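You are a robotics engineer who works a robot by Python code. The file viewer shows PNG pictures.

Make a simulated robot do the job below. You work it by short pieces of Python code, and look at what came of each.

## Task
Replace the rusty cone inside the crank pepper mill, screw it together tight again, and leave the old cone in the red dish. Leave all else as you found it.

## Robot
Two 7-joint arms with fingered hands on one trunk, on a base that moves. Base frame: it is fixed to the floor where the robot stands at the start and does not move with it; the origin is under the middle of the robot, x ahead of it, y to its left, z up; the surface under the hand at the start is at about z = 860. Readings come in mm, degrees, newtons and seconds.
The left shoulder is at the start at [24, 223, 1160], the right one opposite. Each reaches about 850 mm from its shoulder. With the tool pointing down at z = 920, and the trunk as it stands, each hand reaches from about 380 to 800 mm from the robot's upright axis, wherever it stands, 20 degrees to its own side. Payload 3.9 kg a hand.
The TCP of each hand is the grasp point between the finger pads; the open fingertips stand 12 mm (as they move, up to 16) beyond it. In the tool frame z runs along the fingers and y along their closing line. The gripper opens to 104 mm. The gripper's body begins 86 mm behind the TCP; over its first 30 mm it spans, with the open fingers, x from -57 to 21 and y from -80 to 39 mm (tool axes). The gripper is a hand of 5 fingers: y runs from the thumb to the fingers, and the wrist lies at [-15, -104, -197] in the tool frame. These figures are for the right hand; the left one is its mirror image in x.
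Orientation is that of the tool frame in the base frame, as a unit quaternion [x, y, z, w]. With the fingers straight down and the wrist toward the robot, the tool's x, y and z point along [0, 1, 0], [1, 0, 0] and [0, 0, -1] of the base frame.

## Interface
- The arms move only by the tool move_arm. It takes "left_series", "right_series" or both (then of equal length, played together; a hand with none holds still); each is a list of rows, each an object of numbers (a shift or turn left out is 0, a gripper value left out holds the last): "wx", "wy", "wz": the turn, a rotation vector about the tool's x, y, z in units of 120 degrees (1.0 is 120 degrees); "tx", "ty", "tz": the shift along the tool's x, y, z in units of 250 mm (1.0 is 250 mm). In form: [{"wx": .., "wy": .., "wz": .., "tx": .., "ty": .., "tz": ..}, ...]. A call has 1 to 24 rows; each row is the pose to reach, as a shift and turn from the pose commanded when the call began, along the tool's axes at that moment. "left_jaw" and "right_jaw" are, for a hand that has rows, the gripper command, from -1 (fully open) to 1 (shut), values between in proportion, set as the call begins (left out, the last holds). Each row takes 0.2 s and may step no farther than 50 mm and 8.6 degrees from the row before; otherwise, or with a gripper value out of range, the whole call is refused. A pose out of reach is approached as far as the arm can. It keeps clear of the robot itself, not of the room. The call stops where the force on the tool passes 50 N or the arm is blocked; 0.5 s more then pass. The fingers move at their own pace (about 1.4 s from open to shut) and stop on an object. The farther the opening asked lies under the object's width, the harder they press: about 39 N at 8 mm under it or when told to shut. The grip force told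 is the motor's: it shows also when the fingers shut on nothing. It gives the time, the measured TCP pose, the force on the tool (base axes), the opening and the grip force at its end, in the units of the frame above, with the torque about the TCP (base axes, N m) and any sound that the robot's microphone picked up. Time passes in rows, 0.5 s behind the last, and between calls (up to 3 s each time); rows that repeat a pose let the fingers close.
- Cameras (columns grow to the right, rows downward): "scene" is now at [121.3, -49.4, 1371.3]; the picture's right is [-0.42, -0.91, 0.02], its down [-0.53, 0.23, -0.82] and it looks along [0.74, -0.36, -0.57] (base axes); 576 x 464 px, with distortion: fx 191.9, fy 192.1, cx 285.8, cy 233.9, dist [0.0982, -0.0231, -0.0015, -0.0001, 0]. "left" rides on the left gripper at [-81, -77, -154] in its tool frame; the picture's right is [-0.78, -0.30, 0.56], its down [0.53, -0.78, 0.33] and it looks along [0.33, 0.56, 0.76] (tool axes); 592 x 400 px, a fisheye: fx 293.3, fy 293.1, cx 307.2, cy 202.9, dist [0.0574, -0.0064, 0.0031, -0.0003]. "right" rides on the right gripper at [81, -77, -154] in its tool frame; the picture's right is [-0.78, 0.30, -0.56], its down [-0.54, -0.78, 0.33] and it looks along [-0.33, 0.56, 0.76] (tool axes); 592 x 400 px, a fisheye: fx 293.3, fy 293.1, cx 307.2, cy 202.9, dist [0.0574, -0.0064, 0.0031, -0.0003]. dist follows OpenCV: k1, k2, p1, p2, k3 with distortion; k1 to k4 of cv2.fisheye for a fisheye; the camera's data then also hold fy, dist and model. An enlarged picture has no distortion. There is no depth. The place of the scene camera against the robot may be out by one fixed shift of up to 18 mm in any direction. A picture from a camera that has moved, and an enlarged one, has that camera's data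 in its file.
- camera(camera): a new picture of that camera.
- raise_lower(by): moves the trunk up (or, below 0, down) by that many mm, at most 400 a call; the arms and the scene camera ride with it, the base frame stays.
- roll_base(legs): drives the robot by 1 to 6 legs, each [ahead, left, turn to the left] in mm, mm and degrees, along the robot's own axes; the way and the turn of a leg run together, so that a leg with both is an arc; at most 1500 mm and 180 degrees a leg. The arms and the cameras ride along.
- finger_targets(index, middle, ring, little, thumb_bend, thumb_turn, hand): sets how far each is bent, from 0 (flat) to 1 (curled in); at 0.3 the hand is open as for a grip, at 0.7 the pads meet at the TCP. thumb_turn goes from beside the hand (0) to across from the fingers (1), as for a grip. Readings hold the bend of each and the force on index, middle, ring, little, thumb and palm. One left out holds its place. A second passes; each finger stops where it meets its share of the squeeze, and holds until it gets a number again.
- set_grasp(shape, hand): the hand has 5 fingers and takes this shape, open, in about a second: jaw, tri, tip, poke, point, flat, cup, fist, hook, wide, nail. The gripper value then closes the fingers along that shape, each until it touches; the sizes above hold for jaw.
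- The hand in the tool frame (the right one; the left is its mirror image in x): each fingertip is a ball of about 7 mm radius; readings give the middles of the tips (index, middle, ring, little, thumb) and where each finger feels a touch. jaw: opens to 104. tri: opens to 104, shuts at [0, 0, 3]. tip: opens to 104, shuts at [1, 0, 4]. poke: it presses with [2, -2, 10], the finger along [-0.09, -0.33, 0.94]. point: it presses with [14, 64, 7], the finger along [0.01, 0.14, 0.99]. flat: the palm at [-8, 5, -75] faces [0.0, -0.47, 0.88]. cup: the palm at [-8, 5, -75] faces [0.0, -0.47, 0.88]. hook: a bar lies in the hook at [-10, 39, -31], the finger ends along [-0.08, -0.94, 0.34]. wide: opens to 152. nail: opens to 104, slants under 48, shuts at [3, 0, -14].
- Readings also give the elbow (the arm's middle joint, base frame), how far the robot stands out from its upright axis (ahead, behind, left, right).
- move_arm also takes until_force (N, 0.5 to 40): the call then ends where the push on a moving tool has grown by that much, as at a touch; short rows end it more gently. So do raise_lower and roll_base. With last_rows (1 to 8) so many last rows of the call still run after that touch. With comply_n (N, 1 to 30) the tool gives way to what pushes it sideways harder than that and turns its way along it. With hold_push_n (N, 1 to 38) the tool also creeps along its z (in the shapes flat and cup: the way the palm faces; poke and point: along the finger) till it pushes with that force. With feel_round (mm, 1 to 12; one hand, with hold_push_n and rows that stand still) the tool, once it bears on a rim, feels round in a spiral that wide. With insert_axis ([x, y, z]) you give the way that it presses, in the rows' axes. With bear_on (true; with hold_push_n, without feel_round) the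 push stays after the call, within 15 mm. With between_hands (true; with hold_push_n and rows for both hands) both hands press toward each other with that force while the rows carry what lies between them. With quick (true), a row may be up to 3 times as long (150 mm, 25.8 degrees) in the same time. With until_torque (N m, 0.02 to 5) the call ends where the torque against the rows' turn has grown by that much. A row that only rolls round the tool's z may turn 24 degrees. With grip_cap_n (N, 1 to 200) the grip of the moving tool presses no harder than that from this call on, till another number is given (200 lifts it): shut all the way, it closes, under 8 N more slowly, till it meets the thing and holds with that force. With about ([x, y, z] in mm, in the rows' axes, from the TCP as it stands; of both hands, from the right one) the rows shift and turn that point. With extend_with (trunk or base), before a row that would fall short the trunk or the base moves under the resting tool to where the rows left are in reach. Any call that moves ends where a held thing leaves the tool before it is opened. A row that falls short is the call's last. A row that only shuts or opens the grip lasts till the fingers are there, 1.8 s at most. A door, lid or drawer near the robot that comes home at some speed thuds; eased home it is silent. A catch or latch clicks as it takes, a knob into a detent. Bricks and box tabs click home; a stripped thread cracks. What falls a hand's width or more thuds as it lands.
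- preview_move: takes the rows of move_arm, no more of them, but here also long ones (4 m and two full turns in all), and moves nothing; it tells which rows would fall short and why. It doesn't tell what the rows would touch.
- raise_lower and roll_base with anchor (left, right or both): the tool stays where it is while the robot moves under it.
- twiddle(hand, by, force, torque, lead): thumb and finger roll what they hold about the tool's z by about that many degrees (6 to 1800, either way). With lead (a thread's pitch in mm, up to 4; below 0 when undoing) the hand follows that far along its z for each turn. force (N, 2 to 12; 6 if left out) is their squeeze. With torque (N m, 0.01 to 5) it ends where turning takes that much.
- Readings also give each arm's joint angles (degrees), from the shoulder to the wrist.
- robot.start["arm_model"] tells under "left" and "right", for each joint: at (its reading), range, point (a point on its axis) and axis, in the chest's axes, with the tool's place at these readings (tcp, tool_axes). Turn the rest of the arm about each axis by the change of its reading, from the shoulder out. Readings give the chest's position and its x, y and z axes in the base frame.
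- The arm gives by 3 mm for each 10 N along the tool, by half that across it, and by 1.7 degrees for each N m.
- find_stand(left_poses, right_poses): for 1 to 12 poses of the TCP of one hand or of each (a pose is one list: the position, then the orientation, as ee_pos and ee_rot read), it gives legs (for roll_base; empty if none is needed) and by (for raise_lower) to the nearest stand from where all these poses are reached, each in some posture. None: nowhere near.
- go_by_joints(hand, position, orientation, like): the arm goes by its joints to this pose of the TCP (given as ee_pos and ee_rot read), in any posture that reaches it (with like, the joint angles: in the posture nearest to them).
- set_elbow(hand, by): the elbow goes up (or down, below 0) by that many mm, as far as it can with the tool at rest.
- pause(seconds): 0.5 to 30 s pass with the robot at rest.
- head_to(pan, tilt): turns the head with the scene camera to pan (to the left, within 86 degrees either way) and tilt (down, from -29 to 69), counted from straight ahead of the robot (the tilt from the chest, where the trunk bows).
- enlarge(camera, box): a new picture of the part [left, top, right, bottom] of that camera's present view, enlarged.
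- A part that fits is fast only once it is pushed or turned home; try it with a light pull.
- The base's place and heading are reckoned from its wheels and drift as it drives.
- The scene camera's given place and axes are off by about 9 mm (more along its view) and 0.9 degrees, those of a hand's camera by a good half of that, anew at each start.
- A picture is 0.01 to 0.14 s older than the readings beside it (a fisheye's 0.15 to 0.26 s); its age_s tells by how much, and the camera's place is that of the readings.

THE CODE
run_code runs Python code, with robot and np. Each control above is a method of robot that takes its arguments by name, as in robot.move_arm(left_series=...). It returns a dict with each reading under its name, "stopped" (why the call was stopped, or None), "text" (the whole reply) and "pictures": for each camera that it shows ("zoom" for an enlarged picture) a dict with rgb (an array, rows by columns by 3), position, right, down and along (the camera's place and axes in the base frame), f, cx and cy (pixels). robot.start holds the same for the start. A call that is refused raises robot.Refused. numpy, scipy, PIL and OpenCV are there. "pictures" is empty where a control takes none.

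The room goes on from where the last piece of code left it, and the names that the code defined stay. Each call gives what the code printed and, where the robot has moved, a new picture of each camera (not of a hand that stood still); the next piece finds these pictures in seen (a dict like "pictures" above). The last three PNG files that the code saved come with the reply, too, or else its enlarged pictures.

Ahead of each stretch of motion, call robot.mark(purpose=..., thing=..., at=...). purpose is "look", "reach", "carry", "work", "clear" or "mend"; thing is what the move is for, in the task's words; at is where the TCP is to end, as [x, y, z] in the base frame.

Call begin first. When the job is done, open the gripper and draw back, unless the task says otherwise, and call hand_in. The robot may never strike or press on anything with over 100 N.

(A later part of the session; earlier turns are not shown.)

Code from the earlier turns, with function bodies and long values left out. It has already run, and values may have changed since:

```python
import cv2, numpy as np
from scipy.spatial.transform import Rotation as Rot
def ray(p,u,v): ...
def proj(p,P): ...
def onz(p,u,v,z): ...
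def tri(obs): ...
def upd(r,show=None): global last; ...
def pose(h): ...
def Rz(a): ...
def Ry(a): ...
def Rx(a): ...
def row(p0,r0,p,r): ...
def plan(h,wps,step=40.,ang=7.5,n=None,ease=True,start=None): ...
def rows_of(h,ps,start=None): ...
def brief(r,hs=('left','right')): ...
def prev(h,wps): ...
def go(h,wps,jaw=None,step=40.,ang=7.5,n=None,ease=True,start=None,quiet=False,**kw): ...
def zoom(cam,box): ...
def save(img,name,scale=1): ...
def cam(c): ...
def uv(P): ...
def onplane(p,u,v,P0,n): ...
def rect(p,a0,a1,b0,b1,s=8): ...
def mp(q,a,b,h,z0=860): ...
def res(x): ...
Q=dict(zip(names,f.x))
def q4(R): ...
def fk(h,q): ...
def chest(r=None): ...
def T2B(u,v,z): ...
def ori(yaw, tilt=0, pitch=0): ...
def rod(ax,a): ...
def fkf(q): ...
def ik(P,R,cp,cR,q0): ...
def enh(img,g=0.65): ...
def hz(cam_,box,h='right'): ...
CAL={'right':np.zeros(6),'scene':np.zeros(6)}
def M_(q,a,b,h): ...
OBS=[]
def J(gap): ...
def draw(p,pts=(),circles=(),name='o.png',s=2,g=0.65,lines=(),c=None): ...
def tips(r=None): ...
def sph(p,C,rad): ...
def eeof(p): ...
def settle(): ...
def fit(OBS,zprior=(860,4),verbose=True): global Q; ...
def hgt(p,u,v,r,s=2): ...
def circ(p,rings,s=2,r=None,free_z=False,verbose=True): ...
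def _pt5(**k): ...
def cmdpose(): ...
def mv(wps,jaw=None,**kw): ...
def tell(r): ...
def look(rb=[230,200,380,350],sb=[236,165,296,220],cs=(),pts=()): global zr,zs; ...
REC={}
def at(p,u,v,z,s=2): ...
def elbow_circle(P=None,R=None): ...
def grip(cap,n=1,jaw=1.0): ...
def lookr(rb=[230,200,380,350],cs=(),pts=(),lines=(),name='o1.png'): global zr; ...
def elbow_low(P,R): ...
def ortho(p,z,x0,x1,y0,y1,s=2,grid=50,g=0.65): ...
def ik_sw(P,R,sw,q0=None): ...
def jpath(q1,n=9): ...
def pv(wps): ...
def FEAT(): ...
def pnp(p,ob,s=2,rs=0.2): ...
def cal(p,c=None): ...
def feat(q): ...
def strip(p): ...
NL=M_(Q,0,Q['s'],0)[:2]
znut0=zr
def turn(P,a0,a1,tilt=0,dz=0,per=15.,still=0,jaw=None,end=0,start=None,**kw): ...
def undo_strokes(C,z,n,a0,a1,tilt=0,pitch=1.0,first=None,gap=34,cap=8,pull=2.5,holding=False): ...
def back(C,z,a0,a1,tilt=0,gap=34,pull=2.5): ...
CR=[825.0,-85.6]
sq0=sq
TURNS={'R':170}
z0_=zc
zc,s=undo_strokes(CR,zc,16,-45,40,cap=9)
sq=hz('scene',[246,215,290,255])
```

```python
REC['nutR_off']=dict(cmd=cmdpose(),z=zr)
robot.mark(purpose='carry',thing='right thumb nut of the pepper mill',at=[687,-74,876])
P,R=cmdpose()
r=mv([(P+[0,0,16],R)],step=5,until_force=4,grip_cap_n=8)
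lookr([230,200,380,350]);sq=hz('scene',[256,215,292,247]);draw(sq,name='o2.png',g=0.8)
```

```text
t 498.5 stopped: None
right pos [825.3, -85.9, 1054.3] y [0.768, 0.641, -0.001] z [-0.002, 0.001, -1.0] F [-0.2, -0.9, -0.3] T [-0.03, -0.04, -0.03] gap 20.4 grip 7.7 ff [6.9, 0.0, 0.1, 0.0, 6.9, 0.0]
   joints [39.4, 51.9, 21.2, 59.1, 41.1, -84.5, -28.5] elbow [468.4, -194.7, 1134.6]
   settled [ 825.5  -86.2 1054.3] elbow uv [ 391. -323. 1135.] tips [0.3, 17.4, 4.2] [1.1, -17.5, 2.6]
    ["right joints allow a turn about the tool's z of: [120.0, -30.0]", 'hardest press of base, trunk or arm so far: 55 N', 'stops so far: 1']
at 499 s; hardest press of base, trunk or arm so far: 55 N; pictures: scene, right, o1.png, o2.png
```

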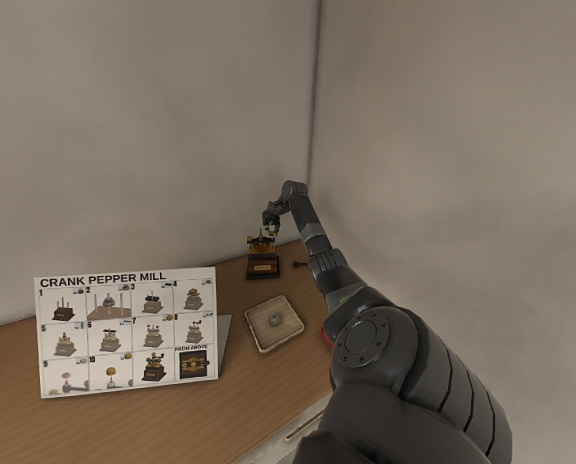

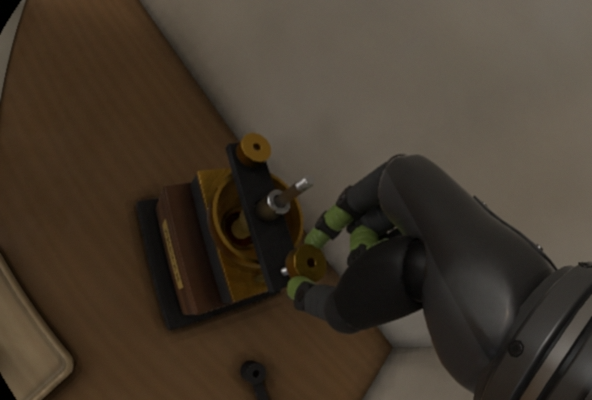

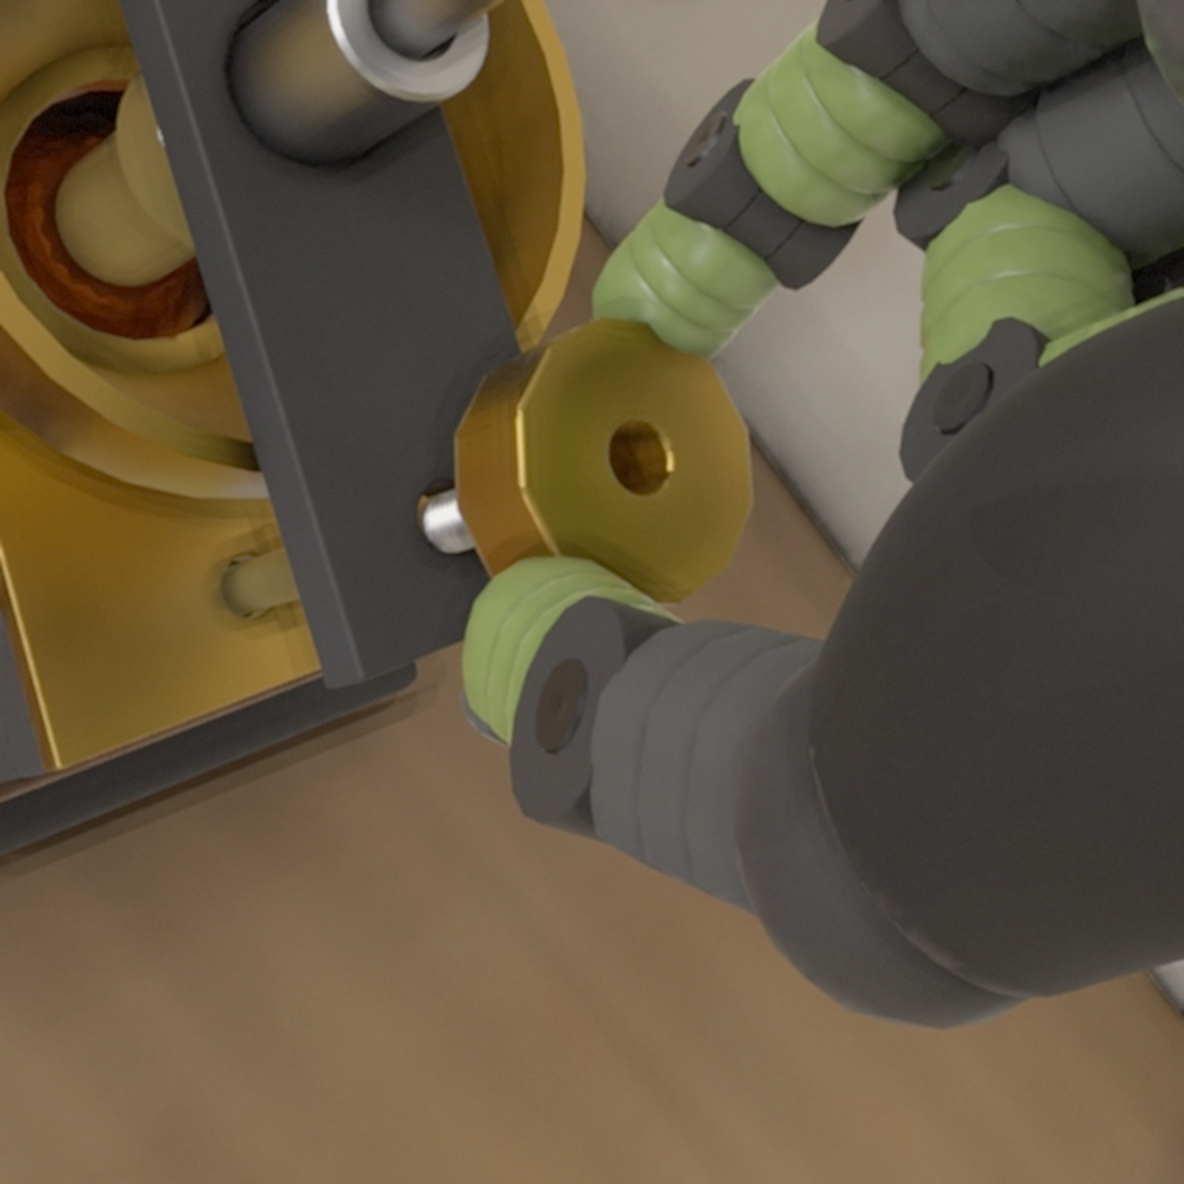

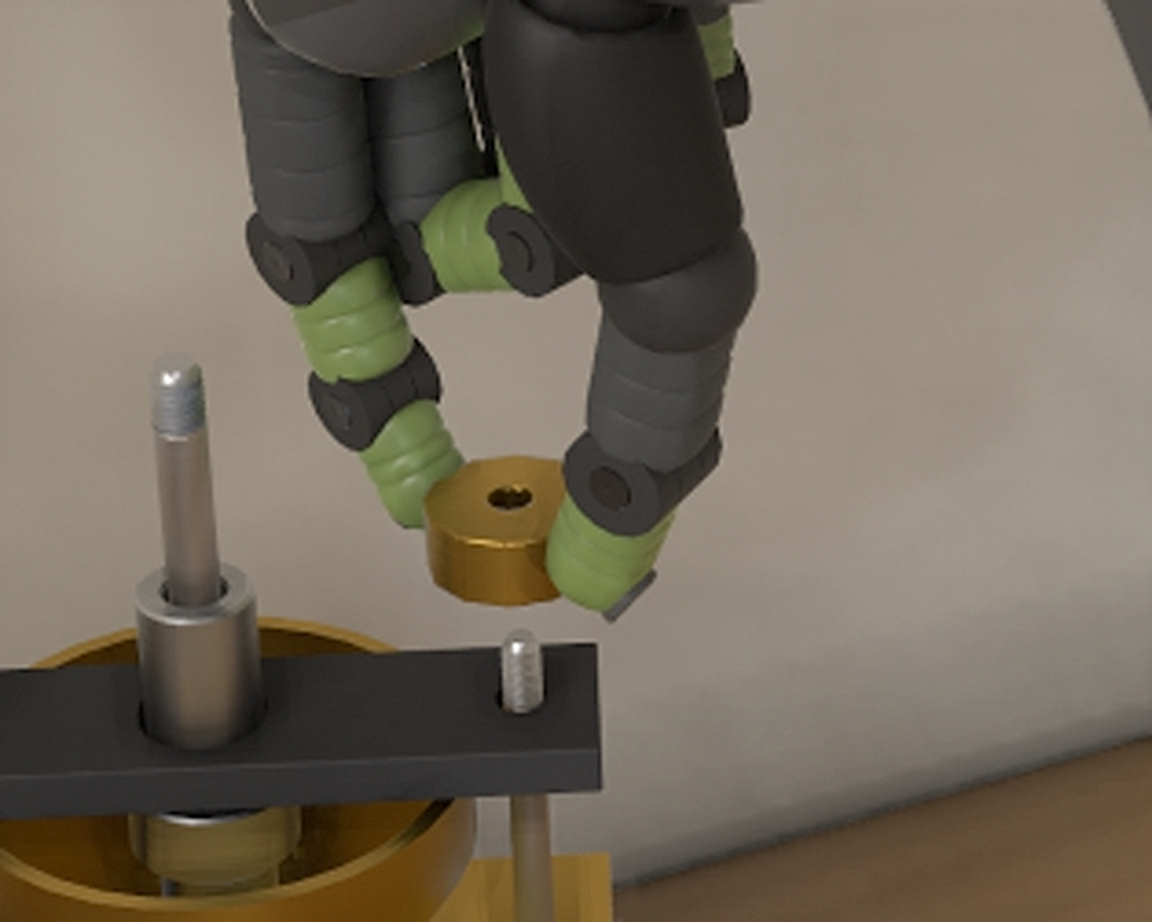

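```python
REC['nutR_hover']=dict(cmd=cmdpose(),z=zr,s=sq)
print('stud top',hgt(sq,520,634,0),'bridge top at stud',hgt(sq,521,702,0))
pv([([760,-85,1070],ori(35)),([687,-74,1000],ori(20)),([687,-74,874],ori(20))])
r=mv([([760,-88,1072],ori(32)),([692,-76,1010],ori(20)),([687,-74,950],ori(20)),([687,-74,886],ori(20))],step=32,grip_cap_n=8)
assert r['stopped'] is None
r=mv([([687,-74,868],ori(20))],step=4,ease=False,until_force=2.5,grip_cap_n=6)
lookr([230,200,380,350]);sq=hz('scene',[245,265,305,315]);draw(sq,name='o2.png',g=0.8)
```

```text
stud top (np.float64(1031.5), -48.5) bridge top at stud (np.float64(1019.2), -48.1)
every row is in reach
t 500.9 stopped: None
right pos [687.0, -73.4, 886.5] y [0.938, 0.345, -0.001] z [-0.002, 0.004, -1.0] F [1.0, 0.5, -0.3] T [0.0, 0.02, 0.01] gap 20.0 grip 8.0 ff [6.9, 0.0, 0.1, 0.1, 6.9, 0.1]
   joints [1.9, 26.3, 35.5, 96.6, 22.5, -75.6, -0.9] elbow [318.3, -210.3, 987.1]
   settled [686.9 -73.6 887. ] elbow uv [ 243. -294.  987.] tips [0.3, 17.4, 4.2] [1.1, -17.5, 2.6]
    ["right joints allow a turn about the tool's z of: [180.0, -130.0]", 'hardest press of base, trunk or arm so far: 55 N', 'stops so far: 1']
t 502.5 stopped: stopped in row 5 (right hand): the force on the tool changed by as much as was asked; the commanded pose now lies on the row's line, as far along as the tool got
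right pos [687.8, -73.3, 875.0] y [0.938, 0.345, 0.0] z [-0.0, 0.003, -1.0] F [-0.4, 0.1, 1.1] T [0.02, -0.03, 0.03] gap 21.6 grip 6.3 ff [5.4, 0.0, 0.1, 0.0, 5.7, 0.0]
   joints [1.4, 25.7, 35.3, 95.3, 22.2, -73.6, -1.3] elbow [317.5, -211.6, 986.8]
   settled [687.6 -73.4 875.7] elbow uv [ 242. -295.  987.] tips [0.3, 17.4, 4.2] [-0.2, -18.3, 2.2]
    ["right joints allow a turn about the tool's z of: [170.0, -130.0]", 'hardest press of base, trunk or arm so far: 55 N', 'stops so far: 1', "stopped in row 5 (right hand): the force on the tool changed by as much as was asked; the commanded pose now lies on the row's line, as far along as the tool got"]
at 503 s; hardest press of base, trunk or arm so far: 55 N; pictures: scene, right, o1.png, o2.png
```

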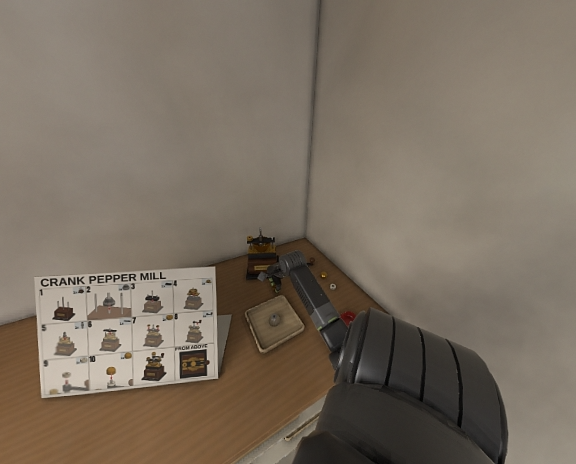

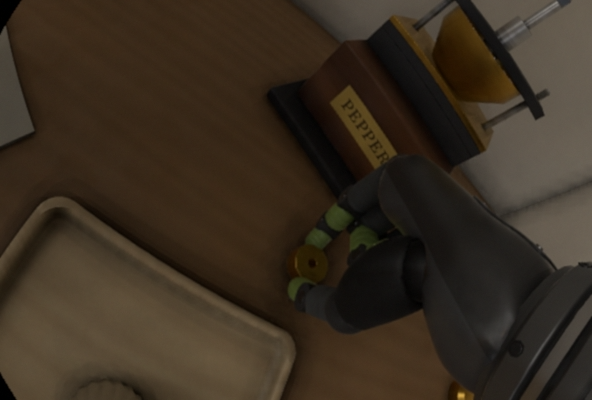

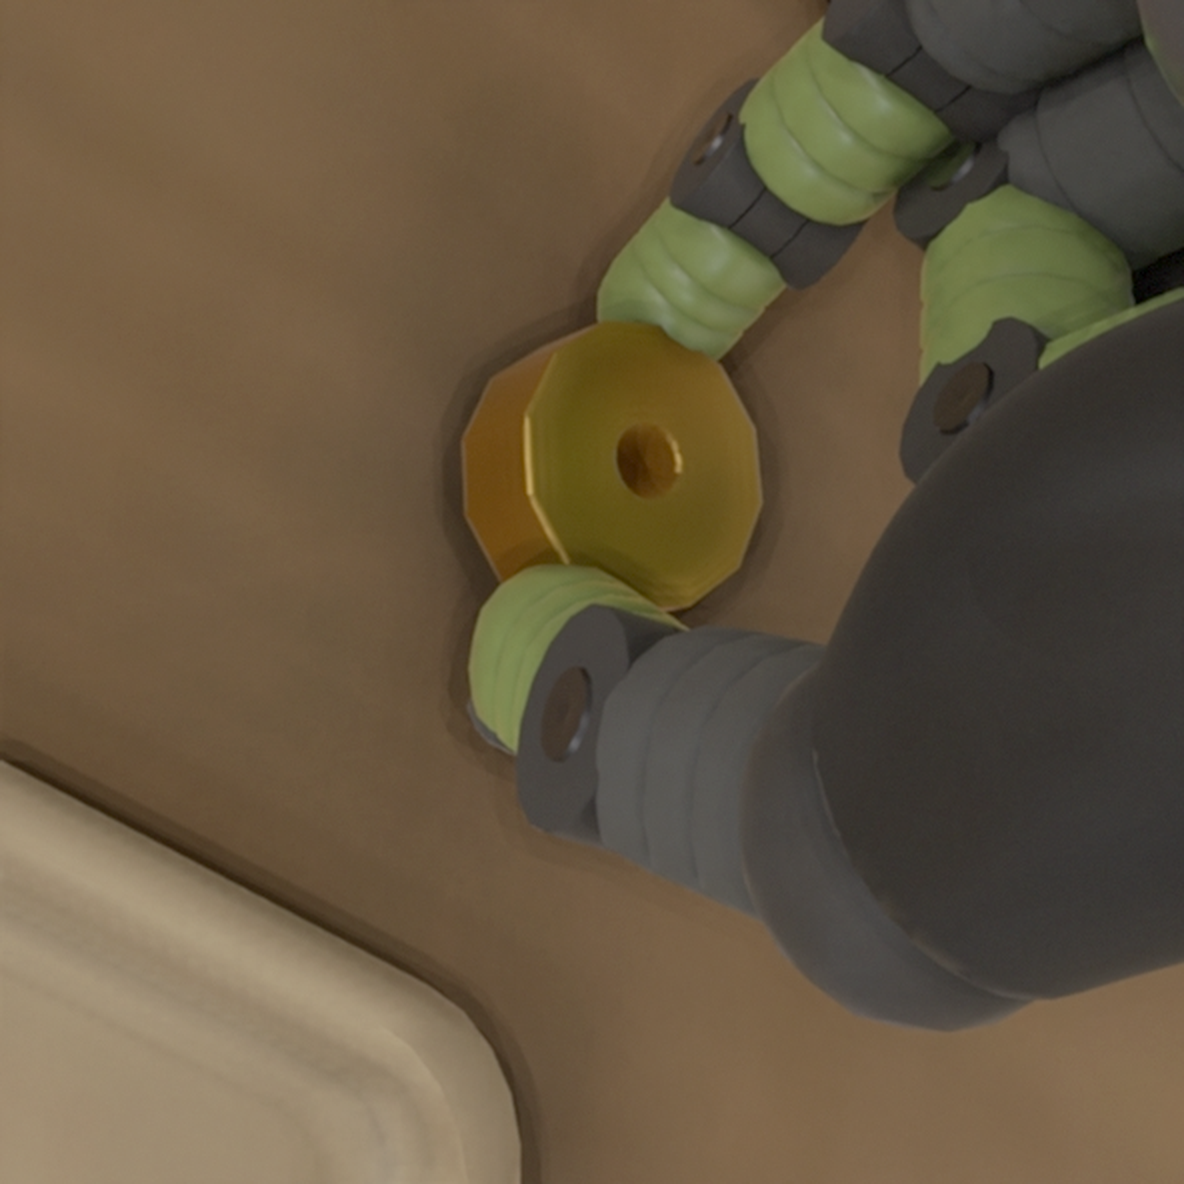

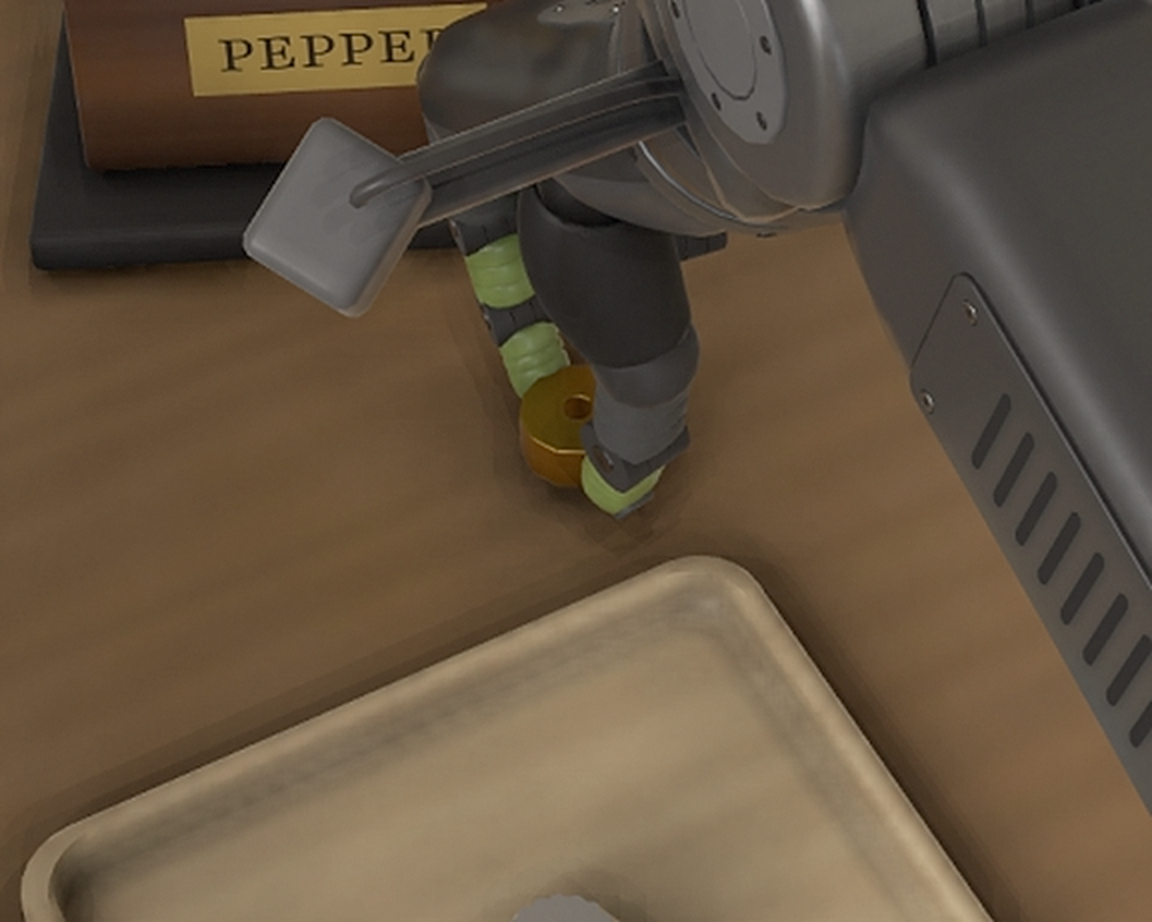

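```python
REC['nutR_tab']=dict(cmd=cmdpose(),z=zr)
robot.mark(purpose='clear',thing='right thumb nut of the pepper mill',at=[687,-74,910])
P,R=cmdpose()
r=mv([(P+[0,0,0.3],R),(P+[0,0,0.6],R)],jaw=J(36),n=2,ease=False,quiet=True)
REC['nutR_open']=dict(cmd=cmdpose(),z=hz('right',[230,200,380,350]))
robot.mark(purpose='reach',thing='left thumb nut of the pepper mill',at=[NL[0],NL[1],1034])
wp=[(P+[0,0,40],R),([700,-60,1020],ori(10)),([785,-8,1085],ori(-15,-8)),([*NL,1078],ori(-30,-12)),([*NL,1052],ori(-30,-12))]
pv(wp+[([*NL,1034],ori(a,-12)) for a in (-30,0,30,55,30,0,-30)])
r=mv(wp,step=34)
lookr([200,170,400,370]);sq=hz('scene',[236,205,296,260]);draw(sq,name='o2.png',g=0.8)
```

```text
settled [687.6 -73.2 875.4] elbow uv [ 241. -294.  984.] tips [0.1, 24.2, 4.2] [-0.2, -25.3, 2.6]
    ["right joints allow a turn about the tool's z of: [170.0, -130.0]", 'hardest press of base, trunk or arm so far: 55 N', 'stops so far: 1']
every row is in reach
t 507.1 stopped: None
right pos [835.0, 8.5, 1052.7] y [0.866, -0.5, 0.003] z [-0.103, -0.184, -0.978] F [0.3, 0.3, 0.7] T [-0.02, 0.0, -0.01] gap 36.0 grip 0.1 ff [0.0, 0.0, 0.0, 0.0, 0.1, 0.1]
   joints [67.1, 31.9, -3.9, 37.2, -20.2, -91.4, 45.8] elbow [484.8, -40.3, 1183.8]
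   settled [ 836.8    8.8 1052.8] elbow uv [ 452. -180. 1184.] tips [0.1, 24.2, 4.2] [-0.2, -25.3, 2.6]
    ["right joints allow a turn about the tool's z of: [10.0, -80.0]", 'hardest press of base, trunk or arm so far: 55 N', 'stops so far: 1']
at 507 s; hardest press of base, trunk or arm so far: 55 N; pictures: scene, right, o1.png, o2.png
```

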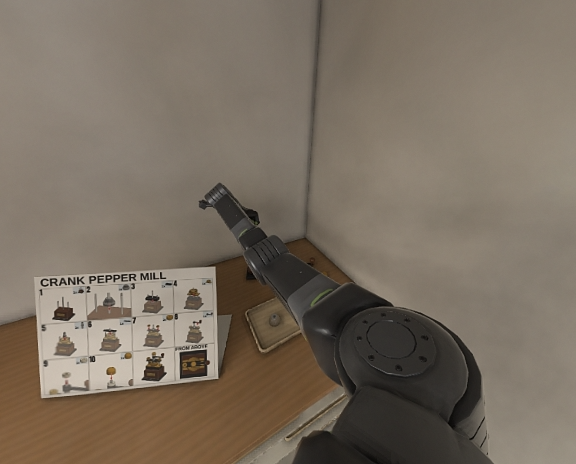

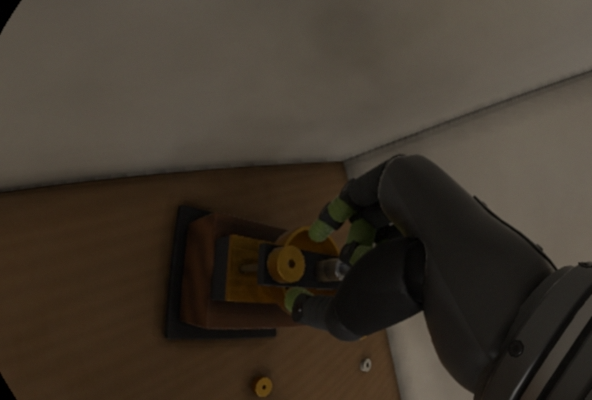

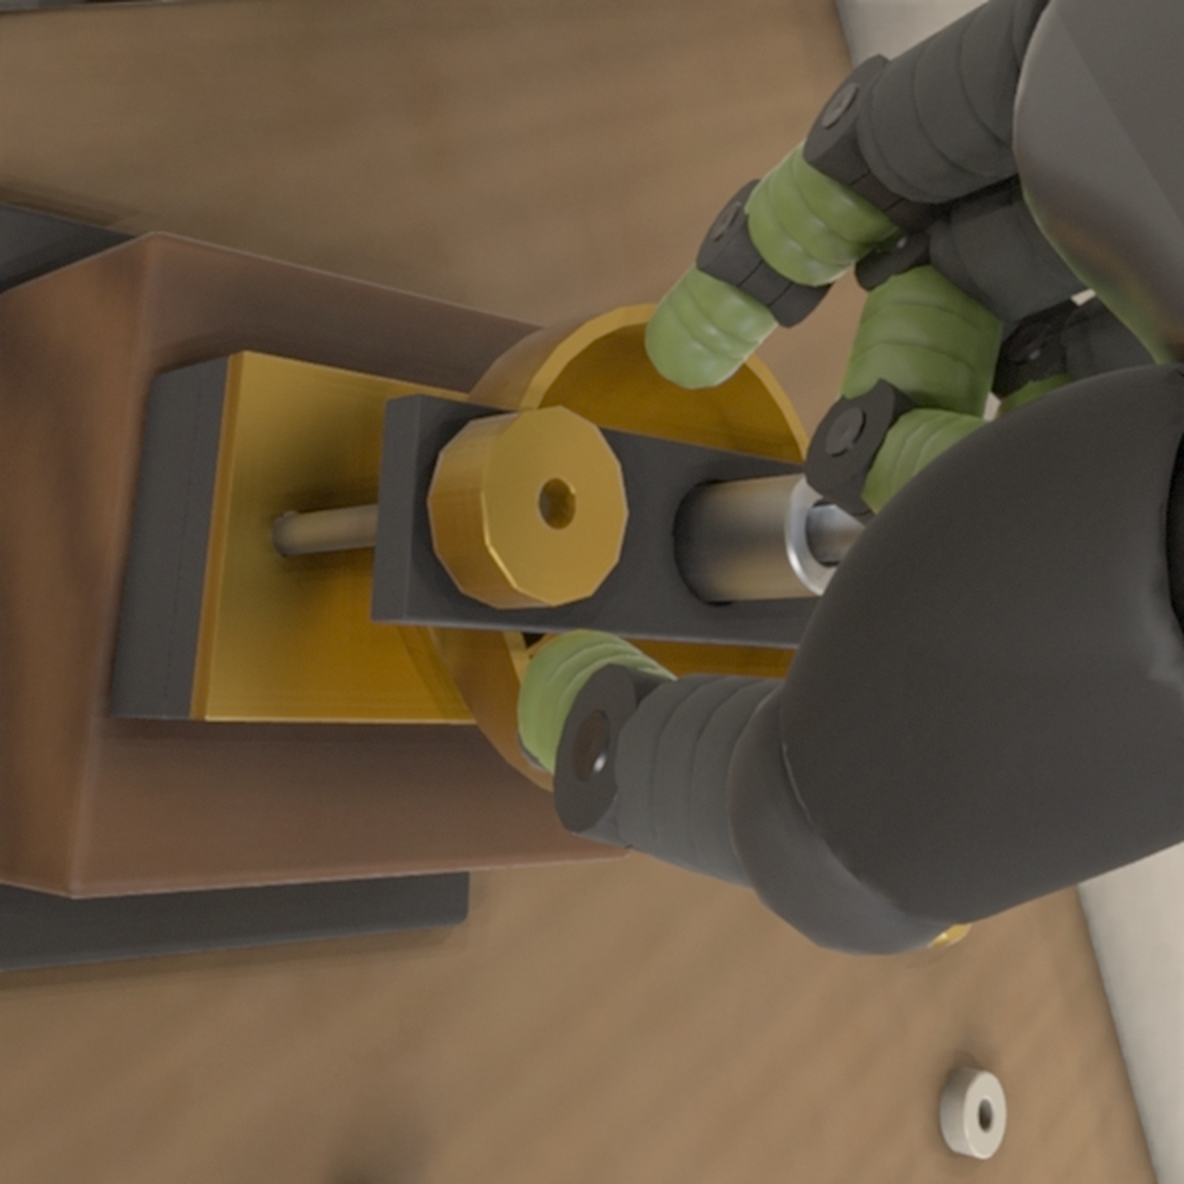

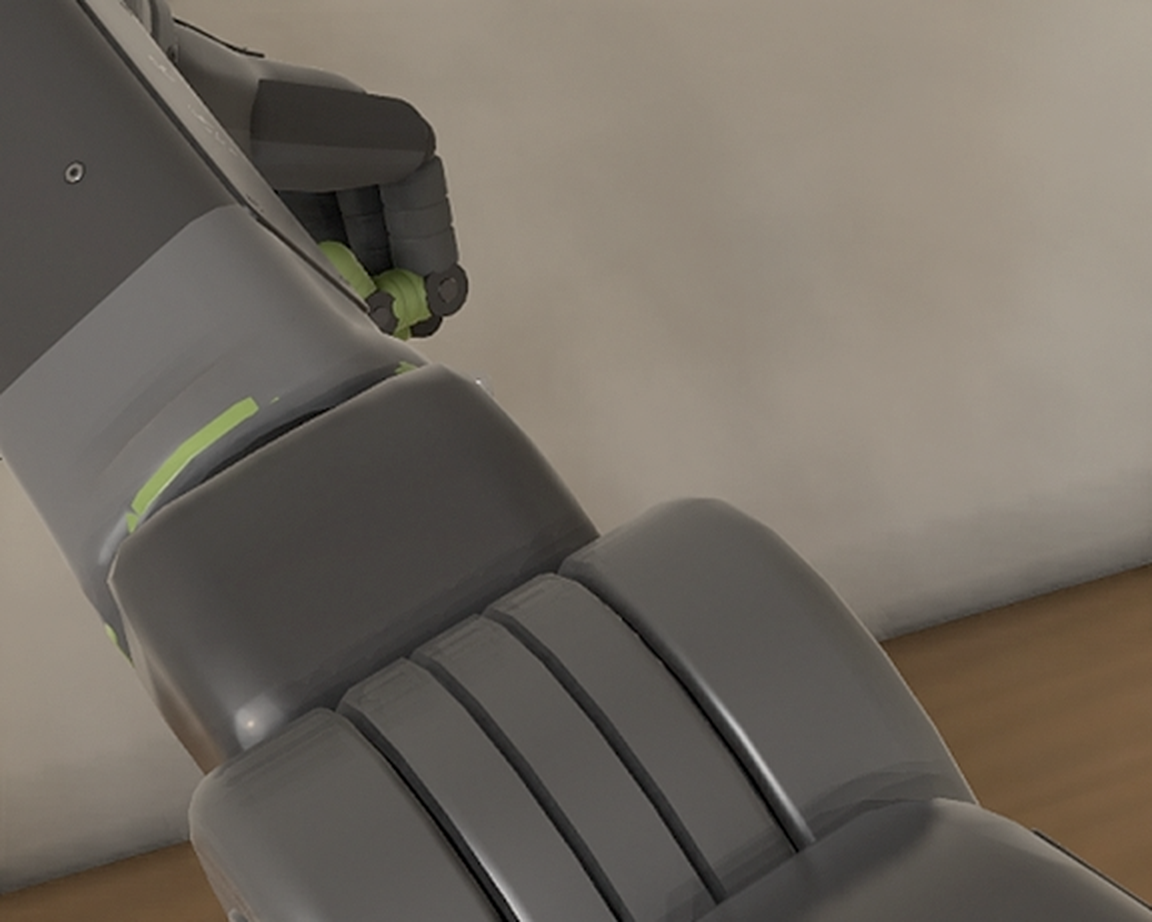

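```python
zL=zr
OBS.append((zL,2,dict(nL=(557,503),g1FL=(405,622),g0FL=(371,619),g1BL=(420,394),g0BL=(385,401),h1FL=(205,720),h1BL=(246,351),r1FL=(190,718),r1BL=(229,356),r0FL=(110,716),r0BL=(151,377),b1FL=(72,897),b1BL=(152,231),b1FR=(630,854),p1FR=(468,918))))
f=fit(OBS,zprior=(862.5,1.5),verbose=False);print({k:round(v,1) for k,v in Q.items()},CAL)
RODTOP=Q['z0']+Q['hrod'];MX,MY=Q['x'],Q['y'];NR=M_(Q,0,-Q['s'],0)[:2];NL=M_(Q,0,Q['s'],0)[:2];print(RODTOP,NR,NL,Q['z0']+Q['hn'])
pnp(zL,OBS[-1][2]);print(cmdpose()[0])
```

```text
{'x': 831.4, 'y': -37.9, 'yaw': -6.8, 'z0': 863.0, 'P': 74.0, 'hp': 9.9, 'Ba': 54.9, 'Bb': 61.9, 'hb': 79.4, 'Ra': 27.9, 'Rb': 59.9, 'hr': 105.2, 'hpl': 109.5, 's': 47.9, 'Ga': 14.8, 'Gb': 59.8, 'hg0': 150.3, 'hg1': 157.5, 'hn': 173.1, 'lw': 35.2, 'l0': 34.4, 'l1': 58.2, 'hrod': 219.2} {'right': array([-1.9, -3.7, -3.3,  0.5, -0. , -0. ]), 'scene': array([-5.5,  7.4,  9.1,  0.5, -0.1,  0.4])}
1082.1349510268215 [825.7 -85.5] [837.    9.7] 1036.0703822217924
visual TCP [ 836.3    8.3 1053.2] shift [-0.5 -0.5  0.5] rot [0.09, 0.08, -0.11] res [-0.4  0.4  0.  -2.   0.8  0.3 -0.2  0.5  1.6  0.2 -0.3 -0.6 -1.6  0.5 -0.1  0.2 -0.1 -0.1 -0.5 -0.1  0.   0.1  0.3  0.4  1.2 -0.7  1.   0.8 -0.2
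  0.3]
[ 836.6    9.2 1052.1]
at 507 s; hardest press of base, trunk or arm so far: 55 N; pictures: scene
```

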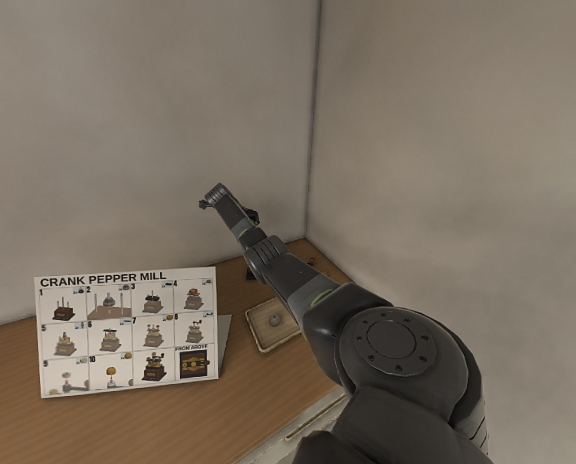

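```python
def tcp_for(Pc,a,tilt):
    R=ori(a,tilt);return np.array(Pc,float)-R.apply([0,0,3.5])-[0,0,3.5],R
def turn(P,a0,a1,tilt=0,dz=0,per=15.,still=0,jaw=None,end=0,start=None,**kw):
    st=start or cmdpose();n=int(np.ceil(abs(a1-a0)/(per if tilt==0 else min(per,8.5))));P=np.array(P,float)
    ps=[st]*still+[tcp_for(P+[0,0,dz*i/n],a0+(a1-a0)*i/n,tilt) for i in range(1,n+1)];ps+=[ps[-1]]*end
    a=dict(right_series=rows_of('right',ps,st))
    if jaw is not None: a['right_jaw']=jaw
    r=upd(robot.move_arm(**a,**kw));R=Rot.from_quat(r['right_ee_rot']).as_matrix()
    print('t',r['time'],'yaw',round(np.degrees(np.arctan2(R[1,1],R[0,1])),1),'pos',r['right_ee_pos'],'F',r['right_ft_force'],'T',r['right_wrist_torque'],'gap',r['right_finger_gap'],'ff',r['right_finger forces'],'|',(r['stopped'] or '')[:70],[l for l in r['text'].split('\n') if 'sound' in l or 'heard' in l or 'leant' in l or 'short' in l])
    return r,ps[-1]
CL=[836.6,9.7]
r=mv([tcp_for([*CL,1033.3],-30,-12)],jaw=J(34),step=8)
robot.mark(purpose='work',thing='left thumb nut of the pepper mill',at=[*CL,1035])
r=grip(12);lookr([230,200,380,350],name='o0.png');REC['nutL_seated']=zr
r,_=turn([*CL,1033.3],-30,-26,-12,per=2,end=2,grip_cap_n=12)
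r,_=turn([*CL,1033.3],-26,-20,-12,per=2,end=2,grip_cap_n=12)
zc,s=undo_strokes(CL,1033.3,2,-30,55,tilt=-12,first=-20,holding=True,cap=9)
lookr([230,200,380,350]);sq=hz('scene',[236,210,286,255]);draw(sq,name='o2.png',g=0.8)
```

```text
t 508.2 stopped: None
right pos [837.7, 11.2, 1031.6] y [0.866, -0.5, 0.004] z [-0.102, -0.185, -0.977] F [0.0, 0.5, -0.1] T [0.01, -0.02, -0.02] gap 34.9 grip 0.1 ff [0.0, 0.0, 0.0, 0.0, 0.1, 0.0]
   joints [66.0, 31.4, -3.7, 35.3, -20.2, -89.0, 47.2] elbow [485.5, -37.6, 1177.3]
   settled [ 837.9   10.5 1034.4] elbow uv [ 453. -178. 1177.] tips [0.1, 23.9, 3.9] [-0.2, -25.3, 2.6]
    ["right joints allow a turn about the tool's z of: [10.0, -80.0]", 'hardest press of base, trunk or arm so far: 55 N', 'stops so far: 1']
t 509.8 stopped: None
right pos [838.5, 9.6, 1033.7] y [0.866, -0.5, 0.003] z [-0.103, -0.184, -0.978] F [2.7, -1.4, -0.8] T [0.0, -0.04, 0.05] gap 20.3 grip 11.8 ff [12.7, 0.0, 0.0, 0.0, 10.5, 0.0]
   joints [65.9, 31.5, -3.7, 35.5, -20.2, -89.1, 47.2] elbow [485.5, -37.6, 1177.3]
   settled [ 837.7    9.6 1033.4] tips [0.0, 17.2, 3.9] [0.4, -18.3, 2.5]
    ["right joints allow a turn about the tool's z of: [10.0, -80.0]", 'hardest press of base, trunk or arm so far: 55 N', 'stops so far: 1']
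    touch [[-0.5, 12.5, 4.5], None, None, None, [0.3, -12.4, 2.5]] tips [[0.0, 17.2, 3.9], [-8.4, -4.3, -53.4], [-25.3, -6.5, -61.1], [-35.4, -8.3, -66.9], [0.4, -18.3, 2.5]]
t 510.7 yaw -26.3 pos [838.0, 9.5, 1033.8] F [2.6, -2.4, 0.2] T [-0.02, -0.02, -0.01] gap 20.4 ff [13.3, 0.0, 0.1, 0.1, 10.1, 0.0] |  []
t 511.9 yaw -20.2 pos [838.1, 9.5, 1034.1] F [1.9, -1.7, -1.0] T [-0.03, -0.06, -0.02] gap 20.6 ff [11.9, 0.0, 0.0, 0.0, 9.7, 0.0] |  []
t 514.2 yaw 55.0 pos [836.6, 10.2, 1034.9] F [0.9, -0.3, -2.1] T [0.0, -0.01, -0.01] gap 19.7 ff [8.0, 0.0, 0.1, 0.0, 7.8, 0.1] |  []
t 517.8 yaw -29.9 pos [837.6, 9.6, 1032.7] F [-0.4, 0.1, -0.6] T [-0.01, 0.02, 0.0] gap 33.3 ff [0.0, 0.0, 0.0, 0.0, 0.0, 0.0] |  []
t 521.5 yaw 55.0 pos [836.0, 9.0, 1034.1] F [0.6, -1.8, -6.0] T [0.02, -0.02, -0.02] gap 19.6 ff [7.2, 0.1, 0.0, 0.0, 7.9, 0.0] |  []
at 522 s; hardest press of base, trunk or arm so far: 55 N; pictures: scene, right, o0.png, o1.png, o2.png
```

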